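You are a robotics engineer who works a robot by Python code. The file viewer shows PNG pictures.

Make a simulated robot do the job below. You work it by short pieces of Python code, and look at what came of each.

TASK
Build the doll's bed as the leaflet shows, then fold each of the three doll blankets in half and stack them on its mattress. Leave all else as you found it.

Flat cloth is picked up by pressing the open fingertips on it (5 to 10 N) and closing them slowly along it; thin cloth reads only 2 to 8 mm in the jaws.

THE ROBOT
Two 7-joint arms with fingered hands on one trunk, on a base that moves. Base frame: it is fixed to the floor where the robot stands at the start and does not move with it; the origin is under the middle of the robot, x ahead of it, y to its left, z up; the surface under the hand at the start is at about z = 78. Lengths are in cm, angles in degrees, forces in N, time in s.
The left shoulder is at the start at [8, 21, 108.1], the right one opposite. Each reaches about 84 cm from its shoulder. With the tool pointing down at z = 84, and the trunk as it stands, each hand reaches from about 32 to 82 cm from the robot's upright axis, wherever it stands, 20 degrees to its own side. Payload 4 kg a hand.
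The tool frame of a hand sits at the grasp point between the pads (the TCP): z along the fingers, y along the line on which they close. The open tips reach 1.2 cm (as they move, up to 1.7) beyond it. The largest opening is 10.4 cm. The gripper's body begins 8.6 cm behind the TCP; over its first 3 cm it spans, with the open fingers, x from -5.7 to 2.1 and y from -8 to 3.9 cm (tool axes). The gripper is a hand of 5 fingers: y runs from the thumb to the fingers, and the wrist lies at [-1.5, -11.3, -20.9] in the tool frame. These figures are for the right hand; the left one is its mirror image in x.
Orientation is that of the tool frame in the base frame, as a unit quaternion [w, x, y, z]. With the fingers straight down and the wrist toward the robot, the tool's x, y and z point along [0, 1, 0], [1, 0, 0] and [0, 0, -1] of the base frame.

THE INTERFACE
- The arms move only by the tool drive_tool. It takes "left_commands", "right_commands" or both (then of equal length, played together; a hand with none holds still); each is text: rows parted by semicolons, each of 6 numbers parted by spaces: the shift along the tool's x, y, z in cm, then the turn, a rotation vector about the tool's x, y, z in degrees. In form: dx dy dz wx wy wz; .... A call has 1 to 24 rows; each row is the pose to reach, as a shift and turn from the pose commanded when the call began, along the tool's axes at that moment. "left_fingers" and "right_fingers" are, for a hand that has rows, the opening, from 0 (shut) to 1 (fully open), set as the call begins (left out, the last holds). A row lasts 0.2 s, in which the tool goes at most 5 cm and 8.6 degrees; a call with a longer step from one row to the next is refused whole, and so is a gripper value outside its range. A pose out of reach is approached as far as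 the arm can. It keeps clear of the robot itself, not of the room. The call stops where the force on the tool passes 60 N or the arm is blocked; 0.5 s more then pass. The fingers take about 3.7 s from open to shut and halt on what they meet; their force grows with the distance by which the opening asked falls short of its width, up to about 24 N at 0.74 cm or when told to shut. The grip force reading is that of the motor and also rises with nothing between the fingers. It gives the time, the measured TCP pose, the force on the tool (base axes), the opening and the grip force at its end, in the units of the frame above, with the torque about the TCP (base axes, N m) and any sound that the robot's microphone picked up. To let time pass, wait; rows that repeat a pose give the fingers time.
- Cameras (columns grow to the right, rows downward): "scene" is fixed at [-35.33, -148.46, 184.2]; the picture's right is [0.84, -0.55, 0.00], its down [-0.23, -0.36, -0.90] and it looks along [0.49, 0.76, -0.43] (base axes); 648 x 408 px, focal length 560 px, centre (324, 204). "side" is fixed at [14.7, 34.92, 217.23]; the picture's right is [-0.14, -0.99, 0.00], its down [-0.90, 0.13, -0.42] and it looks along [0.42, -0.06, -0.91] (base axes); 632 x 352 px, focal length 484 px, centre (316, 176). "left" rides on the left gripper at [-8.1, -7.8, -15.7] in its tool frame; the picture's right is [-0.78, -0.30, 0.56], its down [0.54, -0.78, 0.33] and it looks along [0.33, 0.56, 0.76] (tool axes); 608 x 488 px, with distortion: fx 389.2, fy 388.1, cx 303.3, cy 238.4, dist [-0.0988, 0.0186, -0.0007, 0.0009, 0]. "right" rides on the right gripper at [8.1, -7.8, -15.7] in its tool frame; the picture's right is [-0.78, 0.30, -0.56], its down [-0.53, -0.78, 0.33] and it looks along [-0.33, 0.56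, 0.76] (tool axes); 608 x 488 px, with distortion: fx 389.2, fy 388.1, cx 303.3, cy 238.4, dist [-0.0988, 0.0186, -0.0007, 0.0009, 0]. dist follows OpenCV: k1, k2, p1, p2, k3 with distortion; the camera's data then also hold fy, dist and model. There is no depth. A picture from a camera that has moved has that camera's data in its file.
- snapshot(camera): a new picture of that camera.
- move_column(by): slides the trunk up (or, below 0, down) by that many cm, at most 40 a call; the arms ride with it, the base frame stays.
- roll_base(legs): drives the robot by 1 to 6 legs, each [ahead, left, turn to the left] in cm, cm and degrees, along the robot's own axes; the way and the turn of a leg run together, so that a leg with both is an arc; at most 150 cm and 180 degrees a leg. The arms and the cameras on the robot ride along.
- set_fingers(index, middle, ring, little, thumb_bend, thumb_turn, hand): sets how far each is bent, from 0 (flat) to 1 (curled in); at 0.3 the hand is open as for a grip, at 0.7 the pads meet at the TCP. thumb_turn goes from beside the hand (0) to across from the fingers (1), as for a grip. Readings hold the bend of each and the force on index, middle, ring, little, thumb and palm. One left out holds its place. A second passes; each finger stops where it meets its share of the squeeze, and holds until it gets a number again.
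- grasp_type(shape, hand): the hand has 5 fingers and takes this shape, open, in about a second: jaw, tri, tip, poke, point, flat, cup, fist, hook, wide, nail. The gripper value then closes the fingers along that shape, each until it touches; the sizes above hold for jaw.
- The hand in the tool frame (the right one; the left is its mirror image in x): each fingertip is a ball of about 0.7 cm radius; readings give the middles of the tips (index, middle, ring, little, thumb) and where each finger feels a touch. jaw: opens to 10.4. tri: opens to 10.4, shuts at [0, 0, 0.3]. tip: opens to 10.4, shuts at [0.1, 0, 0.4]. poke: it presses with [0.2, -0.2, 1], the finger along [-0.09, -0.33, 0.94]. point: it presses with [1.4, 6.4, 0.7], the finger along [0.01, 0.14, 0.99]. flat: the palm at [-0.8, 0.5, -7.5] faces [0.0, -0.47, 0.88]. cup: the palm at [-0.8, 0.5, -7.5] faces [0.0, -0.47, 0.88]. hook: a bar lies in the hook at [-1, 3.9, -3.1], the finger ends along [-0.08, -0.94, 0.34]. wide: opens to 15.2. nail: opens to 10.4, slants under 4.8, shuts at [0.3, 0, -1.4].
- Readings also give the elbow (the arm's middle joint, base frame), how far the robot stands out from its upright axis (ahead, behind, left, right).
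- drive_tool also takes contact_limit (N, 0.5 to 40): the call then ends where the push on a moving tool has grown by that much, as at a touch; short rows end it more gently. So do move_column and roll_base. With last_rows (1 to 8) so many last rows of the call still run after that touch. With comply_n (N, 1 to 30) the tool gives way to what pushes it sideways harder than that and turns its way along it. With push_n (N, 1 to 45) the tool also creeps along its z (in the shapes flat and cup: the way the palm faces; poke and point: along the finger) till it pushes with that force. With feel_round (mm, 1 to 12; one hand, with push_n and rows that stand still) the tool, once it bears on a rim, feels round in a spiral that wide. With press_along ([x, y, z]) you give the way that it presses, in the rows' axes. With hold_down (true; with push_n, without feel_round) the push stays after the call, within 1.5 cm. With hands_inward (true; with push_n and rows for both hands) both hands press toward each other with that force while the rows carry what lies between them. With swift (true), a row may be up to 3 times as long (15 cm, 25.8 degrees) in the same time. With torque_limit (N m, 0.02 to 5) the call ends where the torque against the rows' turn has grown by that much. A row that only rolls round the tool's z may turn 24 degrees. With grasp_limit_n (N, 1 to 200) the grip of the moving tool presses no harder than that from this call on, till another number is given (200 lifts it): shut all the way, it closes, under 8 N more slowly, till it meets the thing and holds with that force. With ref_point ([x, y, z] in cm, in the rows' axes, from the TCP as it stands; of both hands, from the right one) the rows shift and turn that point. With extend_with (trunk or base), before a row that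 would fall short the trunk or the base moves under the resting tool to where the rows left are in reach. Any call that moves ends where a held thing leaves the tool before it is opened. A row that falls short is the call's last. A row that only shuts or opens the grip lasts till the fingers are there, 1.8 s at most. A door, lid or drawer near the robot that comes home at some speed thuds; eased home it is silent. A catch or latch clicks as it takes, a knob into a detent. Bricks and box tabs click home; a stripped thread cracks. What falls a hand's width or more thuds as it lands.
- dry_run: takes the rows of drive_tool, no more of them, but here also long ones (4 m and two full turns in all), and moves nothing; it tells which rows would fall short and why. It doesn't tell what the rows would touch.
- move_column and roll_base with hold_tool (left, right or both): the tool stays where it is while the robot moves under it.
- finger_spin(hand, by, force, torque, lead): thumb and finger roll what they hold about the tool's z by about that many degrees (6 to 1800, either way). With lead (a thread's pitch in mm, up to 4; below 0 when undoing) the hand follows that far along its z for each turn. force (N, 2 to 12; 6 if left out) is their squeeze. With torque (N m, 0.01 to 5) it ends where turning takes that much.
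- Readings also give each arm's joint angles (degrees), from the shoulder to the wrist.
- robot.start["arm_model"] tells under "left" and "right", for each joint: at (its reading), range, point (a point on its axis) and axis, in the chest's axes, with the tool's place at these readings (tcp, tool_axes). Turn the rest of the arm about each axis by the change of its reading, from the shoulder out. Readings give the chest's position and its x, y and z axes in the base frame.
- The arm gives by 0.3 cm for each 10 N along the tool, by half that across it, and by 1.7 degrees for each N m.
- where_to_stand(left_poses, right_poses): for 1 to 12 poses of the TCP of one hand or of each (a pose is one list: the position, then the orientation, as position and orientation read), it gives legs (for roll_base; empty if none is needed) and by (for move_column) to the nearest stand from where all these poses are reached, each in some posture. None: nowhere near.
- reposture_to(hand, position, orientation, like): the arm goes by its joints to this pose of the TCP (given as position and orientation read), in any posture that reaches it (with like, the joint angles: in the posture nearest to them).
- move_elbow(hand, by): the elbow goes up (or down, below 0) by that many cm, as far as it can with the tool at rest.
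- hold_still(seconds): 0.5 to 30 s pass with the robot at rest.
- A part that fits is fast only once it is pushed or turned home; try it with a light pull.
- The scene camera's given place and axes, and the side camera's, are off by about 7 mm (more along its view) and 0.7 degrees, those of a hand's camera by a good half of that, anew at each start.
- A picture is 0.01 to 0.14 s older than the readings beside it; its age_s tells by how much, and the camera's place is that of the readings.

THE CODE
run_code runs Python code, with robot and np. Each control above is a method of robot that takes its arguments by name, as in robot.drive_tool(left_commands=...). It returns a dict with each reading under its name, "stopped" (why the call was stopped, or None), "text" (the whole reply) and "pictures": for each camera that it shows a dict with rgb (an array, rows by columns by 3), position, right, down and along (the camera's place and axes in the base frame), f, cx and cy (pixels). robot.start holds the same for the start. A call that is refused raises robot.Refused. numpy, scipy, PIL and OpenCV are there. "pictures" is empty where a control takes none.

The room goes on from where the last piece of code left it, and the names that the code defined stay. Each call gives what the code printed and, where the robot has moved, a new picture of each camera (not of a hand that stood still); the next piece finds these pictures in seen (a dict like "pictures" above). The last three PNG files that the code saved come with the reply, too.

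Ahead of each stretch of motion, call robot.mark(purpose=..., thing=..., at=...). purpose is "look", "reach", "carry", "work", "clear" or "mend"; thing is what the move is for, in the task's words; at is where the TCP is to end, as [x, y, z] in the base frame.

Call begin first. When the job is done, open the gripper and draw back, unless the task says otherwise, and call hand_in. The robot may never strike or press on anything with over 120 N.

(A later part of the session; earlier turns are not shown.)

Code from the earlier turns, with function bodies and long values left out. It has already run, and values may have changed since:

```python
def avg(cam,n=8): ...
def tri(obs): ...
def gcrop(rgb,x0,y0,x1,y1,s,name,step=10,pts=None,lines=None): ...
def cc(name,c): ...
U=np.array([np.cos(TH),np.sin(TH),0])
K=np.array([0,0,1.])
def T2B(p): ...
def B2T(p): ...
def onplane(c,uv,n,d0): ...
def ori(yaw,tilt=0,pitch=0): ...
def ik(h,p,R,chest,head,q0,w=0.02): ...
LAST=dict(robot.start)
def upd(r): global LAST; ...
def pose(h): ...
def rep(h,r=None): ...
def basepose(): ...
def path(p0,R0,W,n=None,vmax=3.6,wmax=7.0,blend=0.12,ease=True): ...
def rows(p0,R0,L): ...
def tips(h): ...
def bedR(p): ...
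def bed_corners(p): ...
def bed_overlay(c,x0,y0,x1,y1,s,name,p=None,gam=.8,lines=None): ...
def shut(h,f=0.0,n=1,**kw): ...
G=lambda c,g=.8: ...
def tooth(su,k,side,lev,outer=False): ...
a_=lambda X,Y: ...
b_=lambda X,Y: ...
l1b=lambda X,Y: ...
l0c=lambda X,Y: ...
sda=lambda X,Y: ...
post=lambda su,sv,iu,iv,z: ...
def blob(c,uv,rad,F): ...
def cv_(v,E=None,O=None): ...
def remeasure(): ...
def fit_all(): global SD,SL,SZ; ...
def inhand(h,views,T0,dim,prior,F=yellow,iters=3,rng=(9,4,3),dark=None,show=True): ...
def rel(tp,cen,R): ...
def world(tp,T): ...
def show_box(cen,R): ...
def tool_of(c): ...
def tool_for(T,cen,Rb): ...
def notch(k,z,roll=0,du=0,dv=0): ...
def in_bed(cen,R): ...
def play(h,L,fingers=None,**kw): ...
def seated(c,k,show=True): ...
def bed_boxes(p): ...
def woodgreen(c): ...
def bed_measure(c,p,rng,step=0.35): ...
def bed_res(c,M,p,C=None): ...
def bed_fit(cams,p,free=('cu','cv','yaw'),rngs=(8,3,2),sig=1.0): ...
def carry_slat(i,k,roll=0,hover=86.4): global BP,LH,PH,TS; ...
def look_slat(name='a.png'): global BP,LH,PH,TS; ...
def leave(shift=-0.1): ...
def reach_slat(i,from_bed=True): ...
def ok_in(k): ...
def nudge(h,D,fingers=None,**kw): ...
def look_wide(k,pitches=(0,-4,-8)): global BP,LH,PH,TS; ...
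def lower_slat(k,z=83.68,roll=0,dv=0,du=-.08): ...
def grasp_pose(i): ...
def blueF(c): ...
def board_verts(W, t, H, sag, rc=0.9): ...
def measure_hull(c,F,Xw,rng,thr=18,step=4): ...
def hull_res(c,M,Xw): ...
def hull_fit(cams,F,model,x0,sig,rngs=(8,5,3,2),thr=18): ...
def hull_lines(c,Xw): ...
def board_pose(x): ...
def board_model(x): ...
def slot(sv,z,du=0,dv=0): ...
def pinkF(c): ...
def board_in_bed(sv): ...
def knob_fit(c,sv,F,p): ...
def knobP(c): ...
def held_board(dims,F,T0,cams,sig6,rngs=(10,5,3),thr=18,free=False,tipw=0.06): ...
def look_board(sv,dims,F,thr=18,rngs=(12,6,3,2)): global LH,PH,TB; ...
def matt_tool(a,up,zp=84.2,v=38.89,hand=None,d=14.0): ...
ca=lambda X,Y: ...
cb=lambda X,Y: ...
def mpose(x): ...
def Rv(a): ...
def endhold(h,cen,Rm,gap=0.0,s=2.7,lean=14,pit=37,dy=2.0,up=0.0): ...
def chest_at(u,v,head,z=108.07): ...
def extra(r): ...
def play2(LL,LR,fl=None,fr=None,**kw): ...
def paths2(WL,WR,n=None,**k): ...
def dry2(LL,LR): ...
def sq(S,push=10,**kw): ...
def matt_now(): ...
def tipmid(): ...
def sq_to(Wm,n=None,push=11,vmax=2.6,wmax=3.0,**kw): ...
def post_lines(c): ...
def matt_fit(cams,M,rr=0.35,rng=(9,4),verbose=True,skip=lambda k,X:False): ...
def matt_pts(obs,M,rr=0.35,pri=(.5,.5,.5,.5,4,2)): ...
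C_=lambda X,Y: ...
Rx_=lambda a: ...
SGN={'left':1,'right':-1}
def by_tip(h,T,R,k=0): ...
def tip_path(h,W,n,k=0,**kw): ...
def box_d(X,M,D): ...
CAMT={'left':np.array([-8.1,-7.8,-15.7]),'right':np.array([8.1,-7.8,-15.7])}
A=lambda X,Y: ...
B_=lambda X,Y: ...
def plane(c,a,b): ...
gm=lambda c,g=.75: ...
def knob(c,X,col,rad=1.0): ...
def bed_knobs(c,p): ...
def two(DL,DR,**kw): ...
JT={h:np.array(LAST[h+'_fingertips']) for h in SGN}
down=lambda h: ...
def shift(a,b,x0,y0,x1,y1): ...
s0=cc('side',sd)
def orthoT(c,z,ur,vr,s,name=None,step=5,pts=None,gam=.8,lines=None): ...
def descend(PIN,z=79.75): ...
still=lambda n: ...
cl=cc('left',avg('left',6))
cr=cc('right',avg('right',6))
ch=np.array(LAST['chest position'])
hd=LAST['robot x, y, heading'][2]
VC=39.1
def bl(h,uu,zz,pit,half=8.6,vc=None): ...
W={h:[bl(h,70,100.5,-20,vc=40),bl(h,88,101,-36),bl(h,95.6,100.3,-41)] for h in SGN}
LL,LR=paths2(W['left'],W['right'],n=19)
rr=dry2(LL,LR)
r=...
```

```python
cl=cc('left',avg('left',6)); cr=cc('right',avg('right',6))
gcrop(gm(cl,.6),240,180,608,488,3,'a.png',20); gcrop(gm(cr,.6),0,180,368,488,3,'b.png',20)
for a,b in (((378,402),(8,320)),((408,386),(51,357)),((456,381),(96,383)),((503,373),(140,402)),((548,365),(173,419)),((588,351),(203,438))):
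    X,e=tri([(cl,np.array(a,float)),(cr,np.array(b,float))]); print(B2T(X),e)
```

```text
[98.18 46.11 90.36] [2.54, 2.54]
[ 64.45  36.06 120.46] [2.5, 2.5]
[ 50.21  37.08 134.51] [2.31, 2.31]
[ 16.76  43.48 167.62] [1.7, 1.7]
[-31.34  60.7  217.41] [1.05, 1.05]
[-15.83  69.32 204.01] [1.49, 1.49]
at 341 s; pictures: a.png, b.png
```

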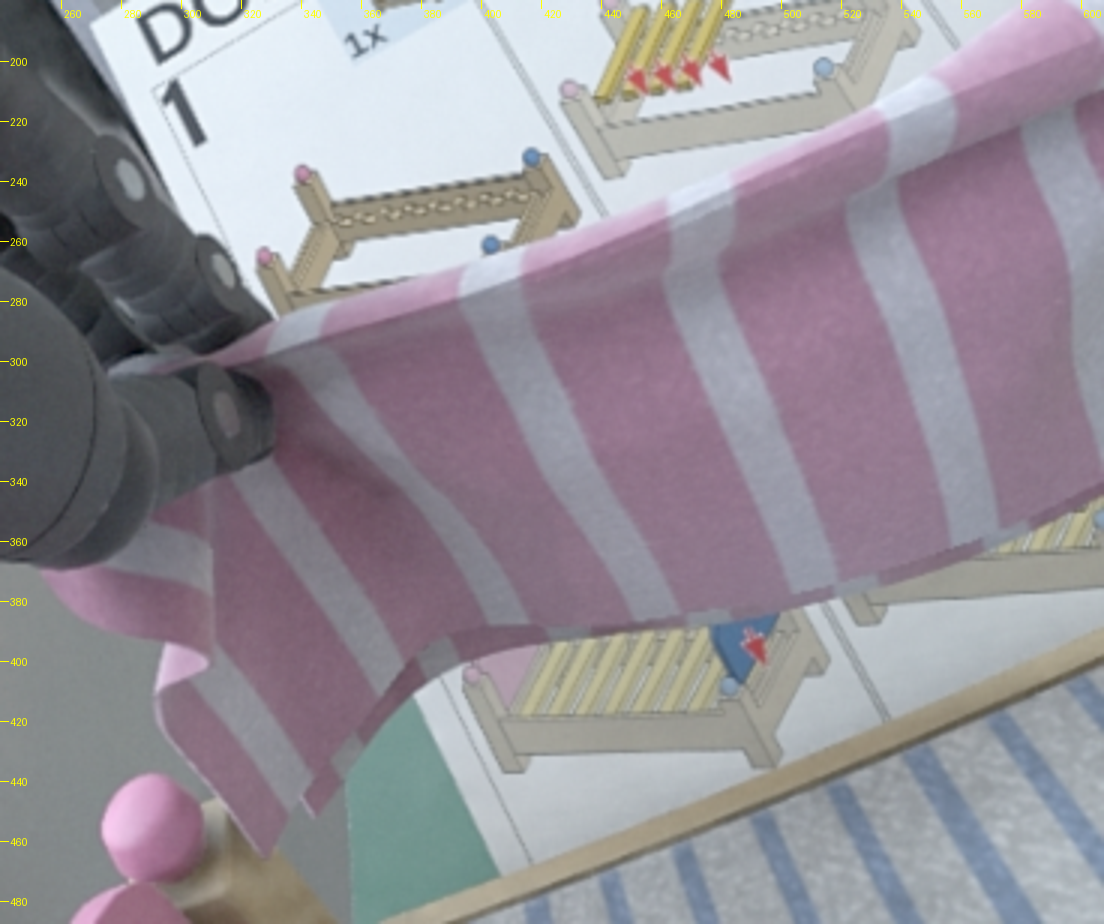

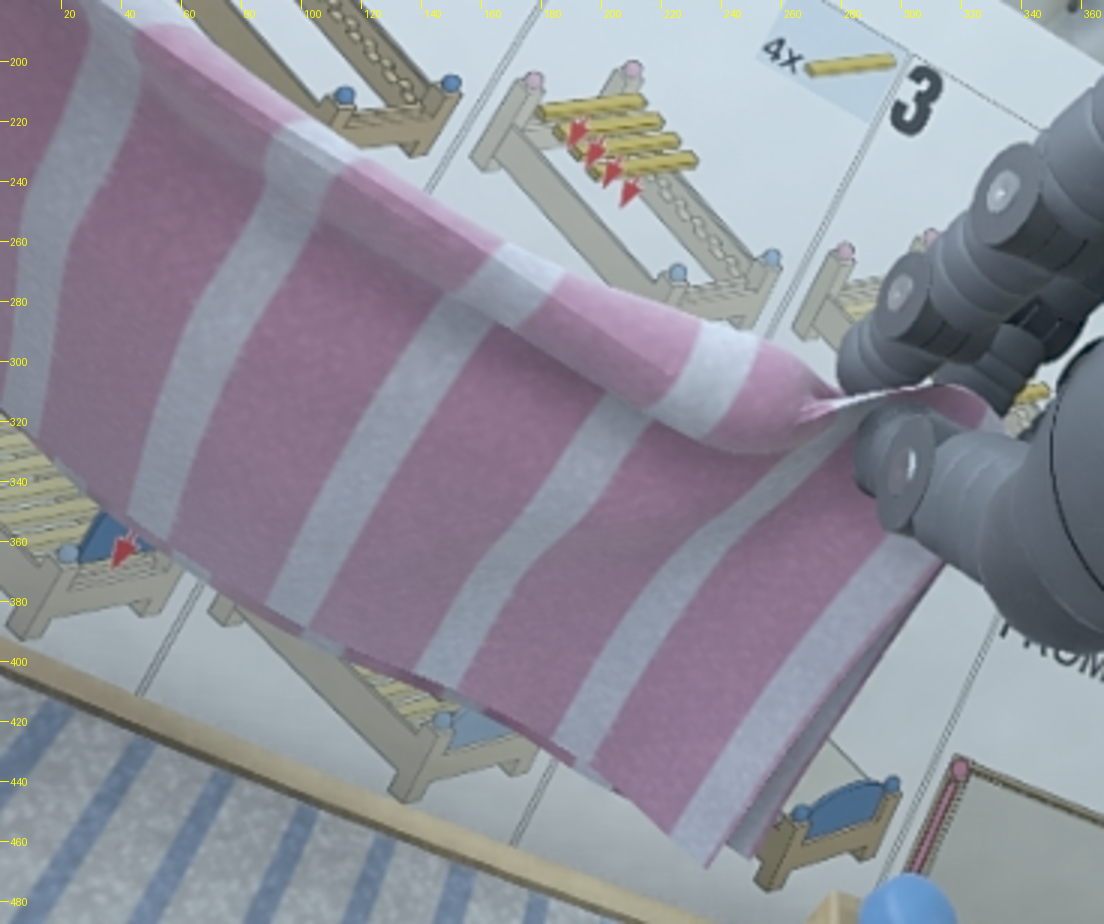

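```python
for a,b in (((458,385.5),(6.5,321.5)),((511.5,376),(49,356.5)),((565,360),(96,385)),((404,273),(40,190)),((473,246),(104,225))):
    X,e=tri([(cl,np.array(a,float)),(cr,np.array(b,float))]); print(B2T(X),e)
for c,pts in ((cl,[(328,465),(340,443),(369,405),(409,388),(458,385.5),(511.5,376),(565,360)]),(cr,[(6.5,321.5),(49,356.5),(96,385),(144,406.5),(190,430),(235,469)])):
    print([B2T(np.array(onplane(c,np.array(p,float),U,96.3)).reshape(-1)).round(1).tolist() for p in pts])
print(B2T(cl['position']),B2T(cr['position']),B2T(pose('left')[0]+pose('left')[1]@CAMT['left']))
```

```text
[98.22 43.7  89.59] [0.05, 0.05]
[97.5  40.62 89.28] [0.03, 0.03]
[97.23 37.56 89.01] [0.0, 0.0]
[ 94.07  42.82 100.08] [0.12, 0.12]
[ 93.21  39.85 100.3 ] [0.03, 0.03]
[[96.3, 53.1, 89.6], [96.3, 51.5, 90.9], [96.3, 48.5, 92.7], [96.3, 45.9, 92.6], [96.3, 43.5, 91.4], [96.3, 40.7, 90.5], [96.3, 37.8, 89.9]]
[[96.3, 43.0, 91.3], [96.3, 40.4, 90.4], [96.3, 37.5, 89.9], [96.3, 34.6, 89.9], [96.3, 31.6, 89.6], [96.3, 27.8, 88.0]]
[ 78.42  41.81 107.76] [ 78.94  36.6  107.42] [ 78.79  41.7  107.79]
at 341 s; pictures: none, as the robot has not moved
```

```python
VC=38.15
W={h:[bl(h,94.3,97.6,-42,vc=38.3),bl(h,90,93.9,-45),bl(h,85.6,90.2,-48)] for h in SGN}
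LL,LR=paths2(W['left'],W['right'],n=14)
r=play2(LL,LR); print(B2T(r['left_elbow']),B2T(r['right_elbow']))
cs=cc('side',avg('side',10)); orthoT(cs,86.9,(74,102),(20,58),26,'a.png')
c_=cc('scene',avg('scene',8)); gcrop(gm(c_),220,135,340,225,9,'b.png',20)
```

```text
left T [85.62 46.77 90.08] y [0.672, -0.004, 0.741] z [0.734, -0.129, -0.666] F [-1.5 -0.3 -1.6] open 0.0 grip 23.9 ff [0.0, 0.0, 0.1, 0.0, 0.1, 0.0] q [24.8, 52.2, -54.4, 67.4, -10.6, -24.5, 55.2] stopped None t 344.7
right T [85.55 29.54 90.23] y [0.672, 0.003, 0.741] z [0.734, 0.131, -0.666] F [1.3 0.3 0.6] open 0.12 grip 10.9 ff [0.0, 0.0, 0.0, 0.0, 0.1, 0.0] q [12.6, 61.6, -68.4, 61.5, -22.7, -37.1, 83.1] stopped None t 344.7
    ['stops so far: 1, the hardest at 60 N']
[36.57 64.44 88.6 ] [41.43  3.91 93.  ]
at 345 s; pictures: scene, right, left, side, a.png, b.png
```

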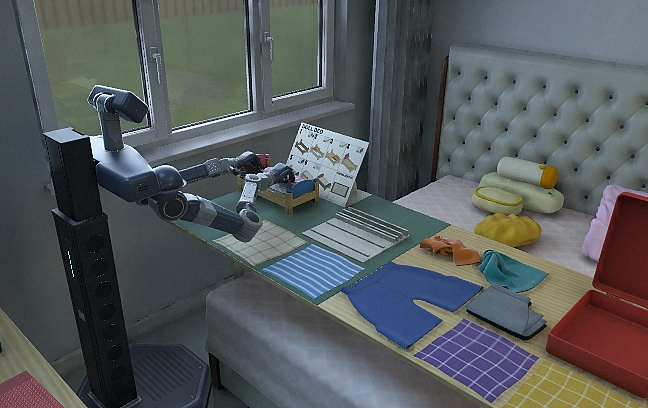

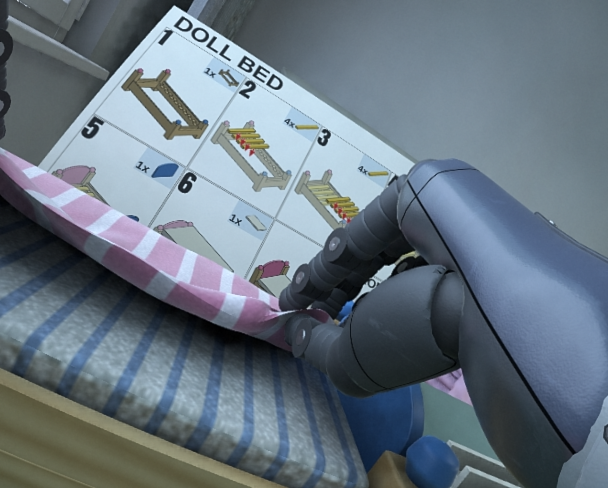

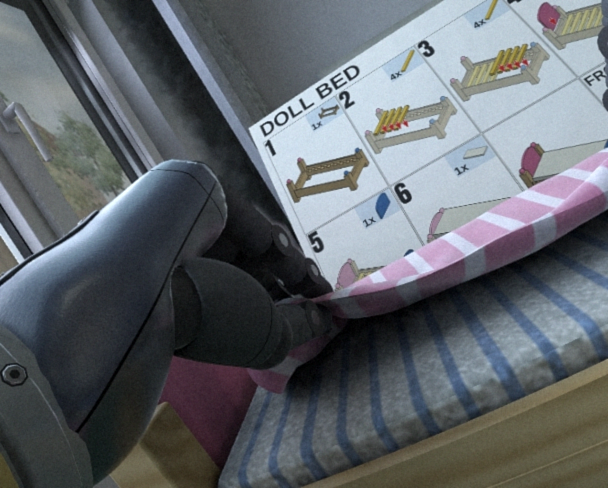

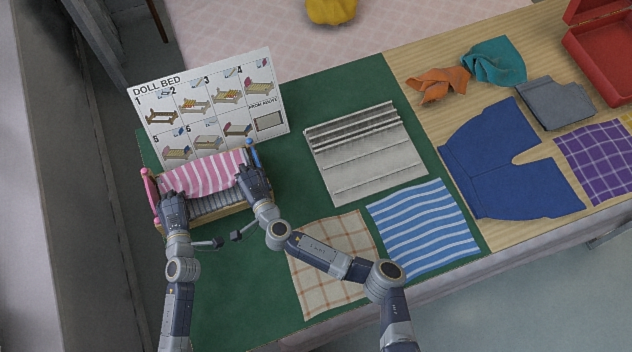

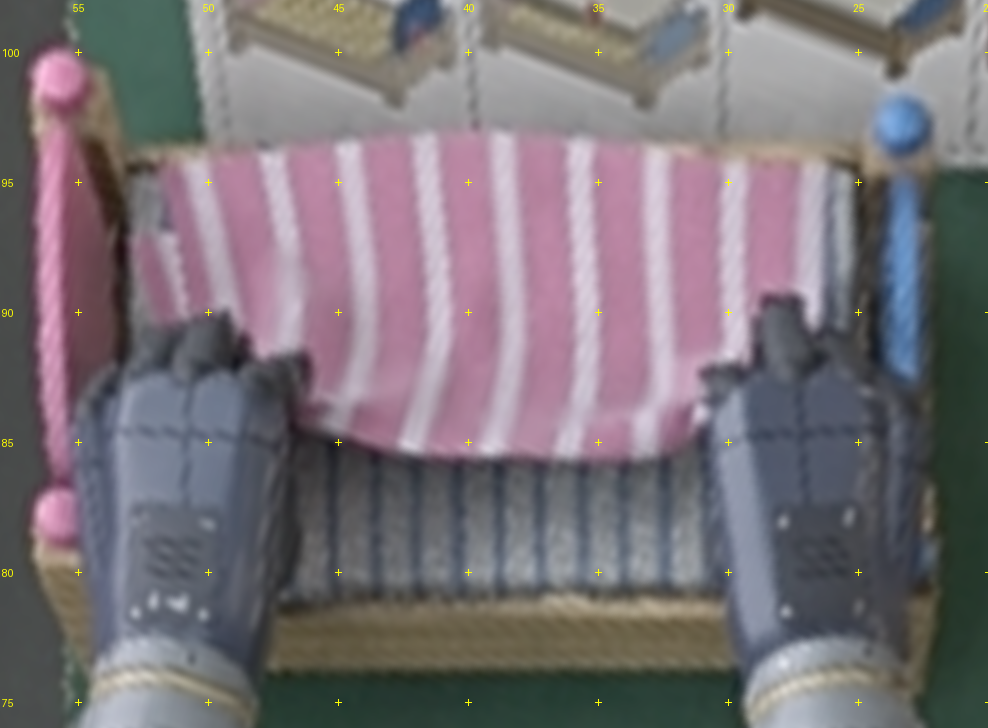

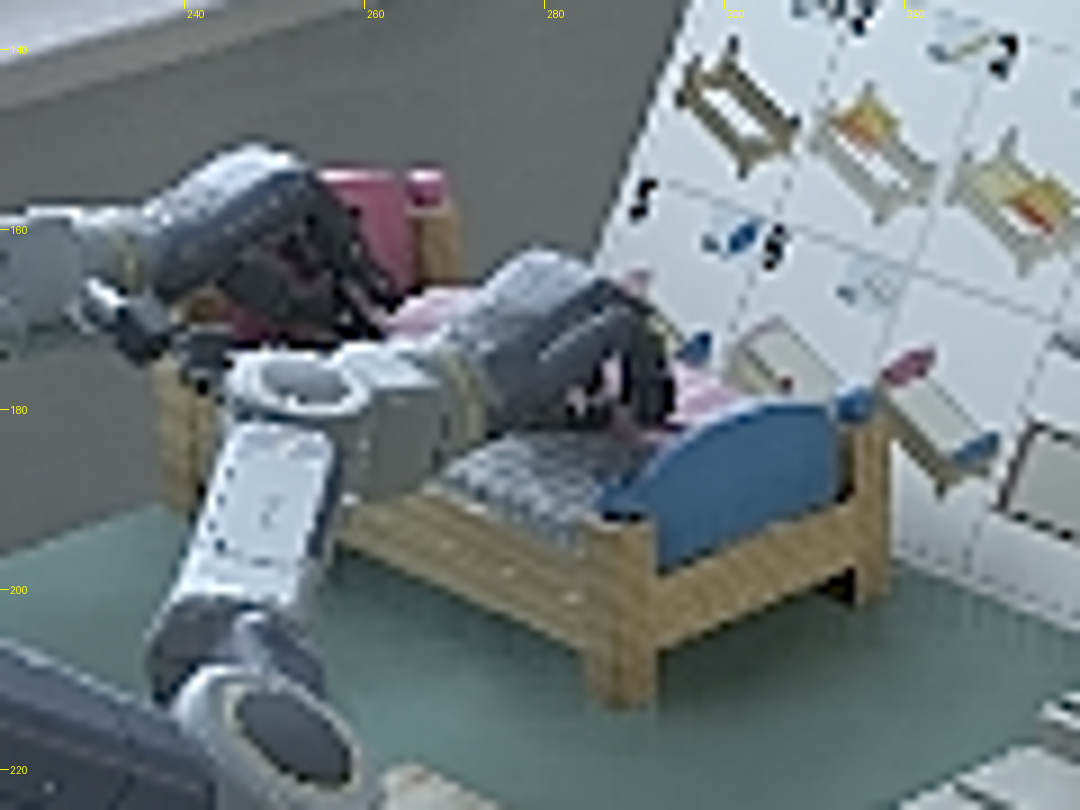

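```python
W={h:[bl(h,83.2,89.15,-52)] for h in SGN}
r=play2(*paths2(W['left'],W['right'],n=6))
cs=cc('side',avg('side',10)); orthoT(cs,86.9,(74,102),(20,58),26,'a.png')
robot.mark(purpose='clear',thing='pink doll blanket',at=[float(x) for x in bl('right',74,96,-40)[0]])
r=play2(*still(1),fl=.25,fr=.25)
for h in SGN: print([B2T(t).round(1).tolist() for t in tips(h)])
```

```text
left T [83.15 46.75 89.14] y [0.614, -0.001, 0.789] z [0.782, -0.131, -0.609] F [-0.5 -0.5 -1.5] open 0.0 grip 24.2 ff [0.0, 0.0, 0.0, 0.0, 0.1, 0.0] q [25.5, 43.0, -49.7, 73.0, -22.3, -20.7, 57.3] stopped None t 346.9
right T [83.15 29.5  89.14] y [0.618, 0.002, 0.786] z [0.78, 0.131, -0.613] F [1.9 1.5 2.2] open 0.12 grip 11.1 ff [0.0, 0.0, 0.0, 0.1, 0.0, 0.0] q [15.3, 55.8, -69.7, 67.0, -34.8, -38.6, 89.6] stopped None t 346.9
    ['stops so far: 1, the hardest at 60 N']
left T [83.14 46.76 89.18] y [0.614, -0.001, 0.789] z [0.782, -0.131, -0.609] F [-1.2 -0.1 -0.3] open 2.64 grip 0.1 ff [0.0, 0.1, 0.0, 0.0, 1.1, 0.0] q [25.5, 43.0, -49.8, 73.0, -22.2, -20.8, 57.3] stopped None t 348.2
right T [83.13 29.54 89.18] y [0.617, 0.004, 0.787] z [0.78, 0.132, -0.612] F [1.7 1.3 1.9] open 2.67 grip 0.2 ff [0.1, 0.0, 0.0, 0.0, 0.1, 0.0] q [15.2, 55.8, -69.7, 67.0, -34.7, -38.6, 89.5] stopped None t 348.2
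    ['stops so far: 1, the hardest at 60 N']
[[84.6, 46.0, 90.5], [84.8, 47.8, 90.5], [84.7, 49.4, 90.6], [83.9, 51.2, 91.4], [82.2, 46.7, 87.5]]
[[84.6, 30.1, 90.5], [84.8, 28.5, 90.4], [84.6, 26.7, 90.6], [84.2, 25.1, 91.4], [82.0, 29.6, 87.3]]
at 348 s; pictures: scene, right, left, side, a.png
```

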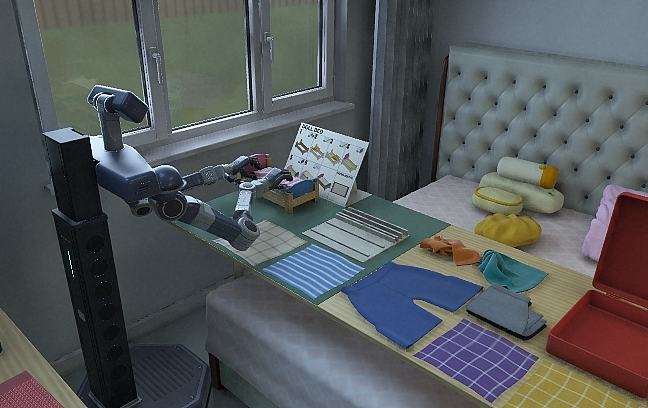

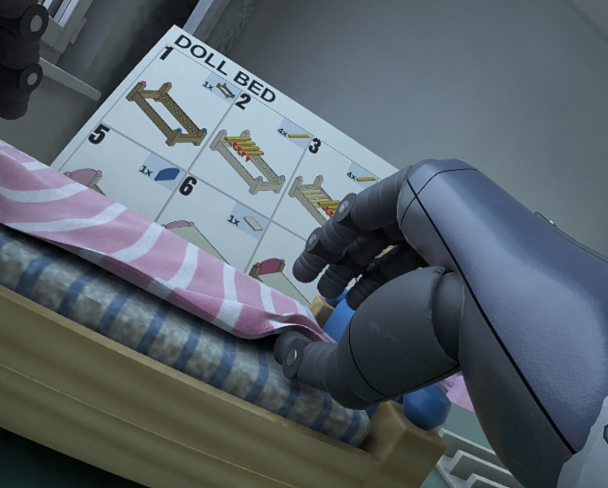

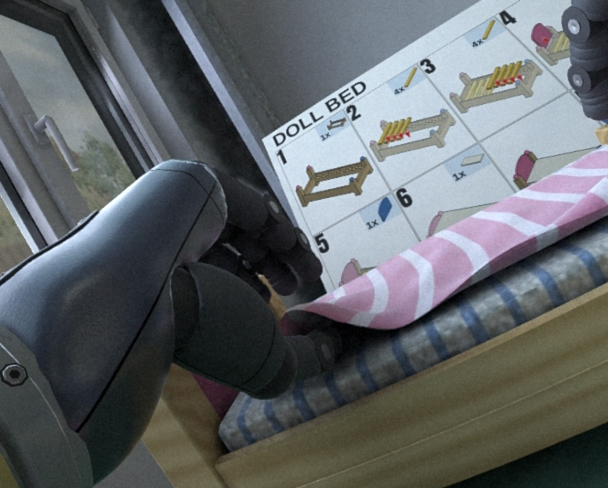

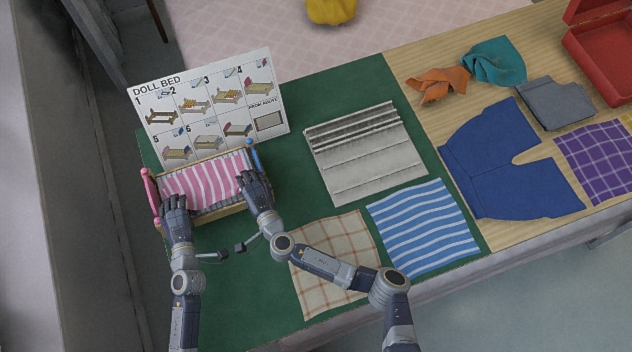

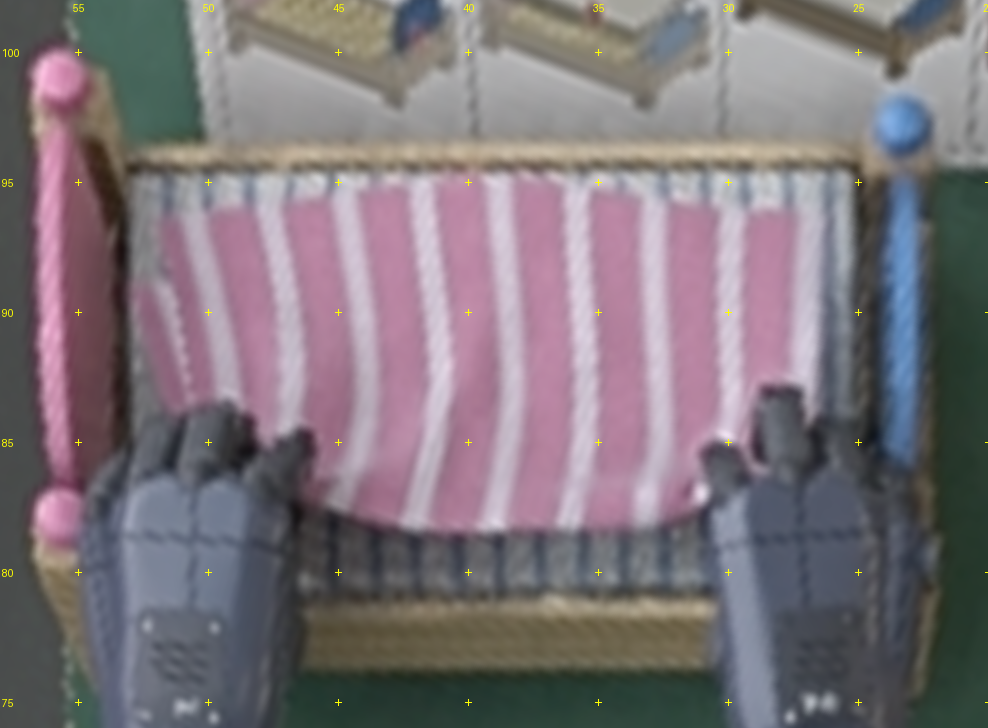

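```python
L={}
for h,sg in SGN.items():
    p0,R0=pose(h)
    first=[(p0+T2B(d),R0) for d in ([-.3,0,.15],[-1.2,0,.25],[-2.5,0,.3],[-4,0,.6])]
    Wp=[bl(h,72,93.5,-35,half=8.7,vc=34),bl(h,58,88,-5,half=8.7,vc=15)]
    L[h]=first+path(*first[-1],Wp,n=13)
rr=dry2(L['left'],L['right'])
robot.mark(purpose='reach',thing='plaid doll blanket',at=[float(x) for x in T2B([54.7,3.5,79.4])])
if 'every row' in rr['text']:
    r=play2(L['left'],L['right']); print(B2T(r['left_elbow']),B2T(r['right_elbow']))
    cs=cc('side',avg('side',12)); orthoT(cs,86.9,(74,102),(20,58),26,'a.png')
    c_=cc('scene',avg('scene',8)); gcrop(gm(c_),220,135,340,225,9,'b.png',20)
    orthoT(s0,78.25,(37,72),(-5,30),25,'c.png')
```

```text
every row is in reach
left fingertips at the last pose, as now bent (base frame): [[53.4, 35.9, 87.8], [53.2, 37.6, 87.6], [52.8, 39.2, 87.8], [52.4, 40.9, 88.8], [49.4, 35.6, 87.5]]
right fingertips at the last pose, as now bent (base frame): [[56.9, 20.3, 87.7], [57.3, 18.6, 87.5], [57.7, 16.9, 87.7], [58.2, 15.4, 88.7], [53.1, 18.8, 87.4]]
left T [58.07 23.68 87.91] y [0.996, 0.006, 0.088] z [0.088, -0.133, -0.987] F [-0.9 -0.3  0.7] open 2.58 grip 0.1 ff [0.0, 0.1, 0.0, 0.0, 0.0, 0.0] q [-5.6, 57.0, -54.0, 94.1, 13.0, -100.4, 65.0] stopped None t 352.7
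right T [58.02  6.37 87.82] y [0.996, -0.002, 0.091] z [0.09, 0.136, -0.987] F [-0.2  1.2  0.8] open 2.67 grip 0.0 ff [0.0, 0.0, 0.0, 0.0, 0.0, 0.0] q [70.0, 61.5, -70.4, 113.3, 52.2, -77.5, 33.1] stopped None t 352.7
    ['stops so far: 1, the hardest at 60 N']
[40.92 52.57 90.5 ] [ 23.52 -13.72  92.9 ]
at 353 s; pictures: scene, right, left, side, a.png, b.png, c.png
```

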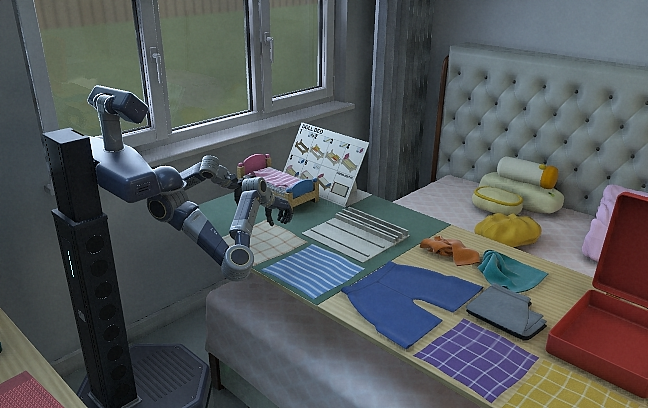

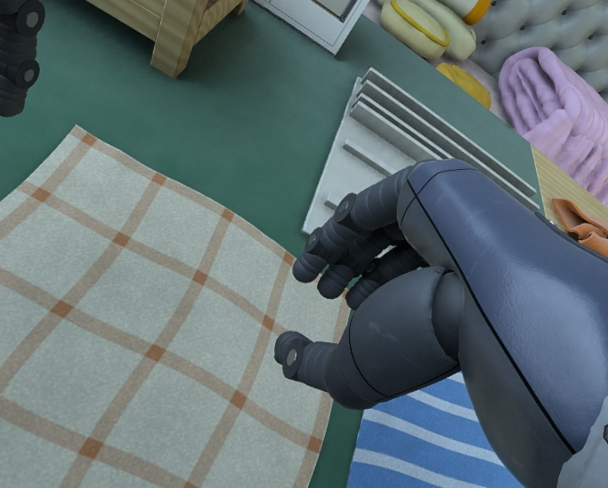

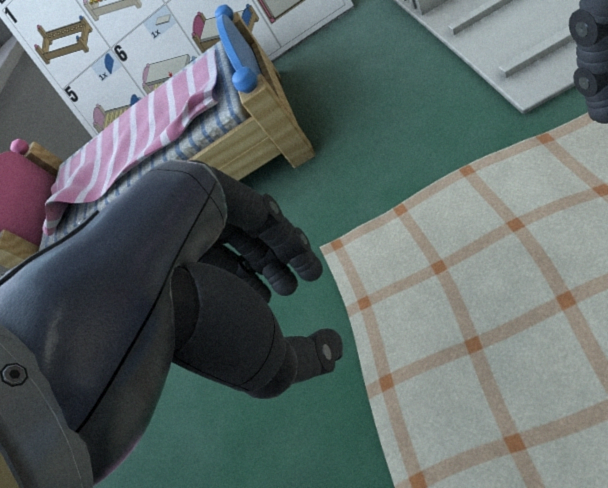

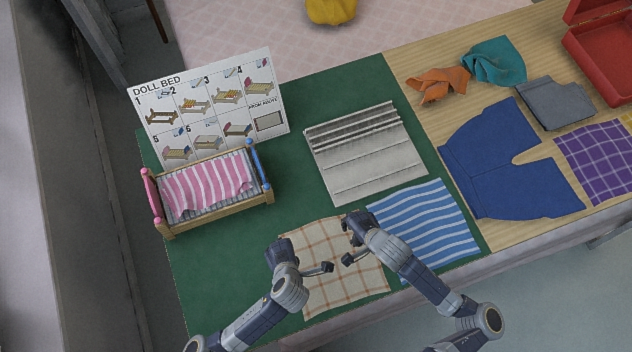

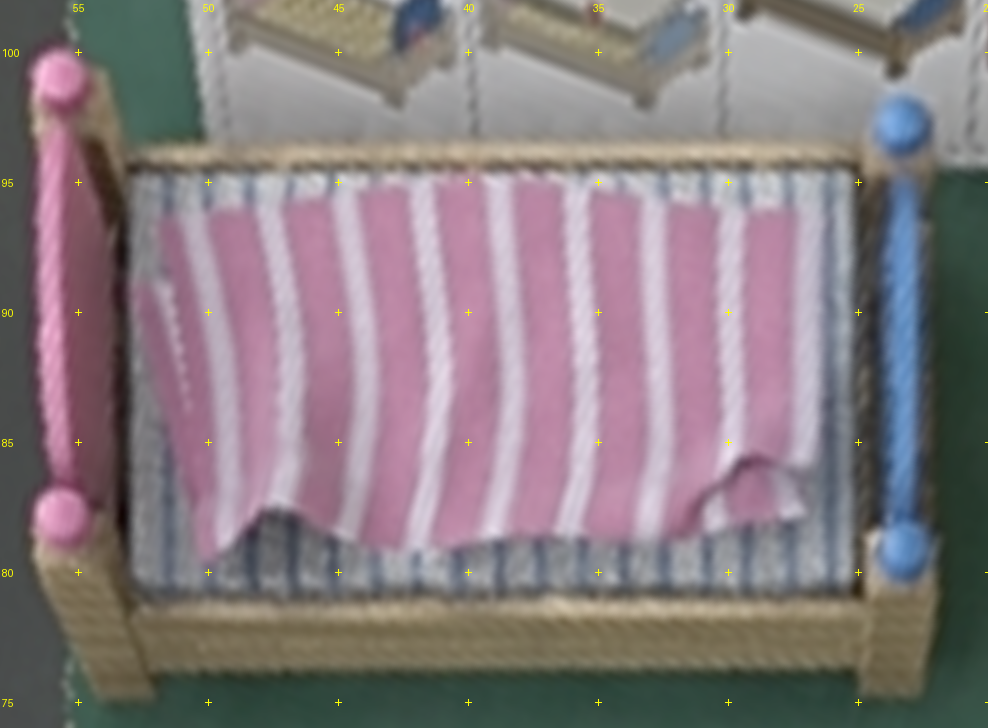

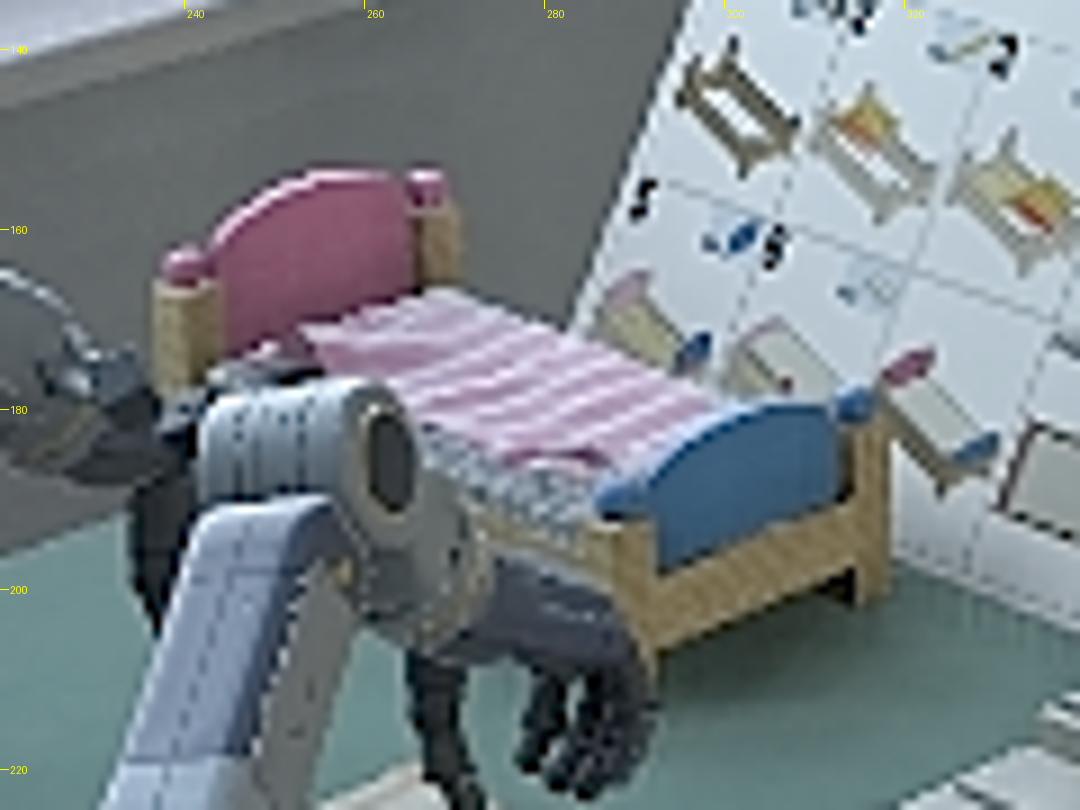

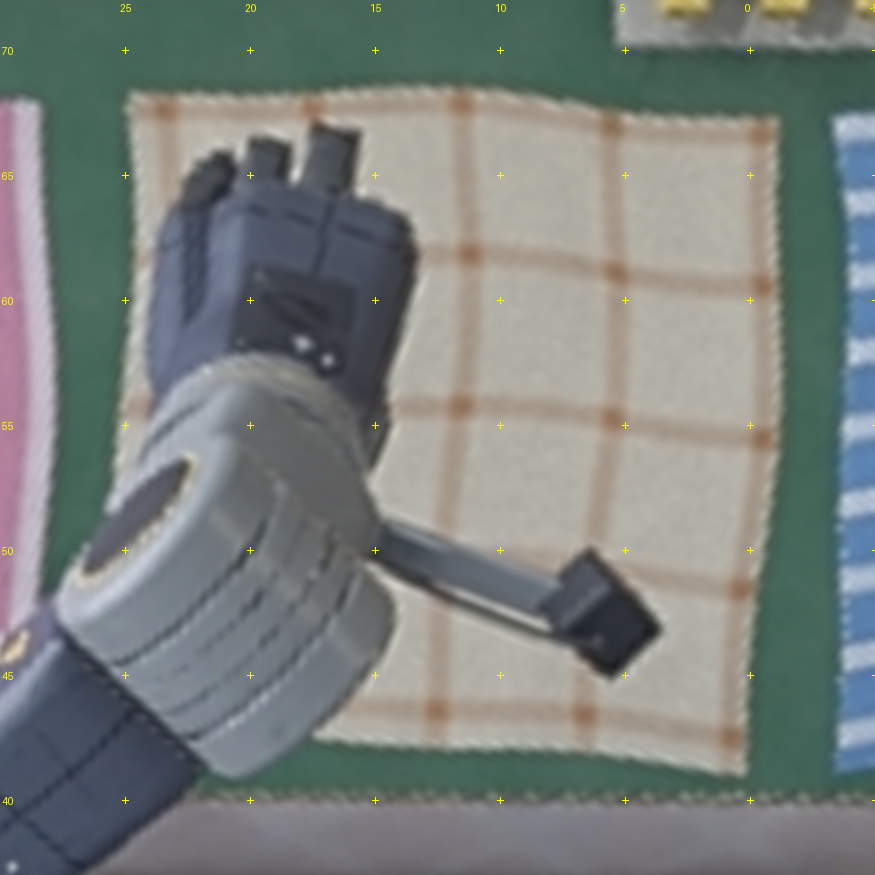

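```python
cl=cc('left',avg('left',10)); cr=cc('right',avg('right',6)); cs=cc('side',avg('side',24))
gcrop(gm(cl,.7),0,20,280,270,4,'a.png',20)
gcrop(gm(cs,.8),140,135,280,240,8,'b.png',10)
orthoT(cs,78.25,(37,72),(-5,30),25,'c.png');
```

```text
at 353 s; pictures: a.png, b.png, c.png
```

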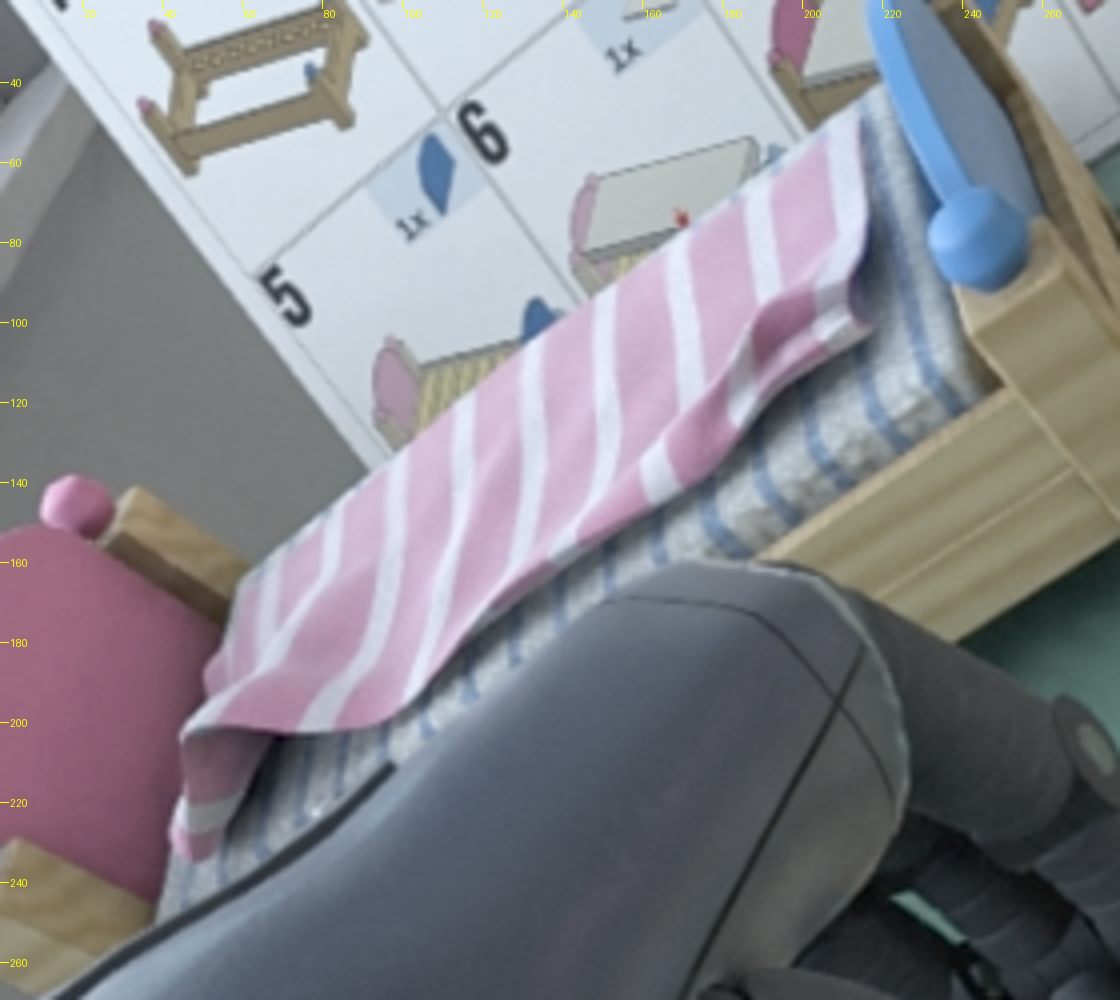

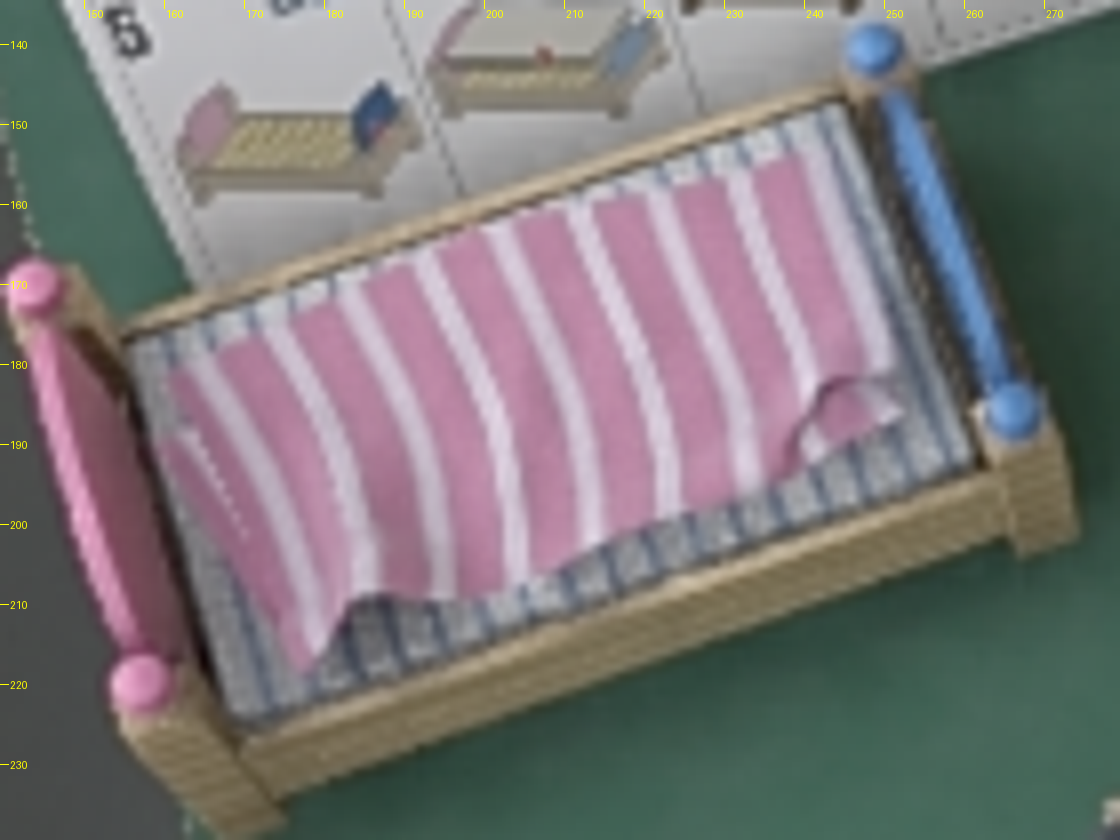

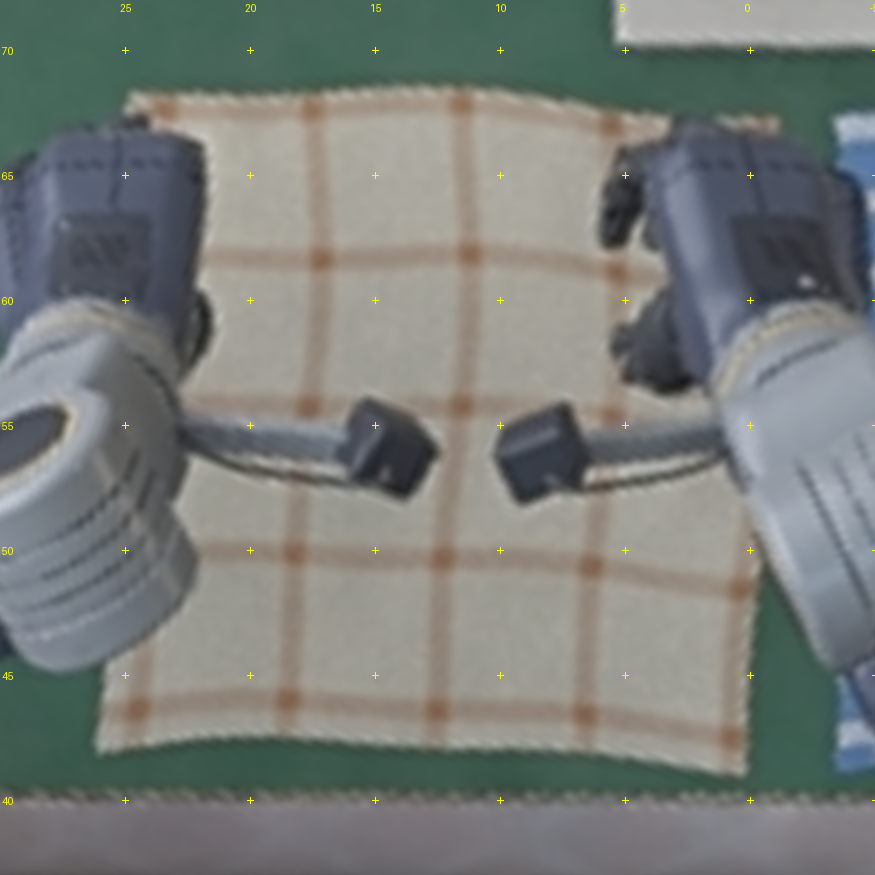

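```python
RPAT=ori(0,5,-7); JT['left']=np.array(LAST['left_fingertips'])
p0,R0=pose('left')
L=path(p0,R0,[(T2B([72,38,95]),ori(0,0,-7)),(T2B([83.8,46.2,93.5]),RPAT),(T2B([83.9,46.5,90.6]),RPAT)],n=13,blend=.08)
L+=[(T2B([83.9,46.5+1.3*f,90.6-2.35*f]),RPAT) for f in (.25,.52,.78,.94,1)]
print([B2T(t).round(1).tolist() for t in L[-1][0]+JT['left']@RPAT.T])
print([round(float(np.linalg.norm(a[0]+a[1]@CAMT['left']-pose('right')[0]-pose('right')[1]@CAMT['right'])),1) for a in L[:5]])
rr=robot.dry_run(left_commands=rows(p0,R0,L)); print(rr['text'][:200])
robot.mark(purpose='work',thing='pink doll blanket',at=[float(x) for x in L[-1][0]])
if 'every row' in rr['text']:
    r=play('left',L); print([B2T(t).round(2).tolist() for t in tips('left')])
```

```text
[[85.9, 47.2, 88.0], [86.0, 49.0, 88.2], [85.9, 50.5, 88.7], [85.9, 52.0, 90.2], [81.8, 47.9, 87.7]]
[6.3, 8.4, 11.3, 14.3, 17.4]
every row is in reach
left fingertips at the last pose, as now bent (base frame): [[73.3, 65.2, 88.2], [73.0, 66.9, 88.4], [72.6, 68.4, 88.9], [72.2, 69.8, 90.2], [69.2, 64.9, 87.8]]
left T [84.01 47.71 88.41] y [0.993, -0.005, 0.121] z [0.121, 0.088, -0.989] F [-0.5 -2.1 -0.1] open 2.58 grip 0.0 ff [0.0, 0.1, 0.0, 0.0, 0.0, 0.0] q [9.8, 74.0, -45.9, 45.3, 25.2, -66.9, 22.0] stopped None t 356.6
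    ['stops so far: 1, the hardest at 60 N']
[[86.04, 47.07, 88.15], [86.09, 48.86, 88.34], [86.04, 50.39, 88.88], [86.05, 51.86, 90.36], [81.92, 47.8, 87.9]]
at 357 s; pictures: scene, left, side
```

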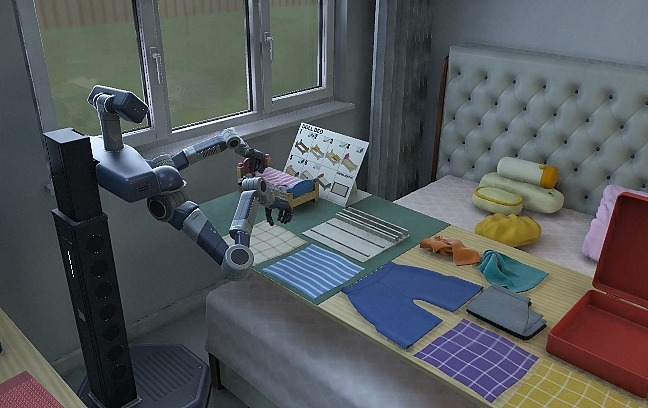

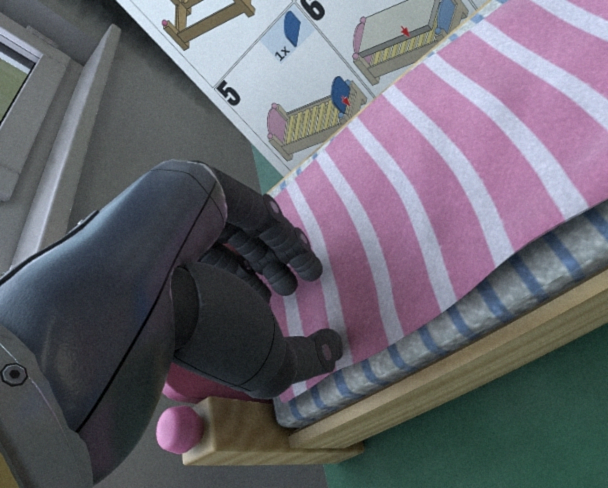

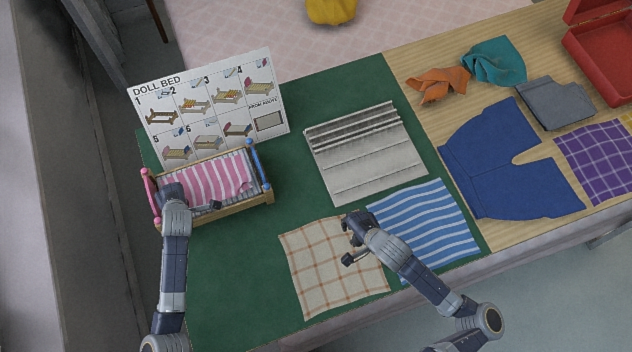

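```python
import inspect
print(pose('left'),pose('right'),basepose())
```

```text
(array([71.18, 65.32, 88.41]), array([[-0.23,  0.97,  0.1 ],
       [ 0.97,  0.22,  0.11],
       [ 0.09,  0.12, -0.99]])) (array([55.12, 19.22, 87.83]), array([[-0.23,  0.97,  0.06],
       [ 0.96,  0.22,  0.15],
       [ 0.14,  0.09, -0.99]])) (array([ 8.5 , 32.24]), np.float64(0.05000000000000071))
at 357 s; pictures: none, as the robot has not moved
```

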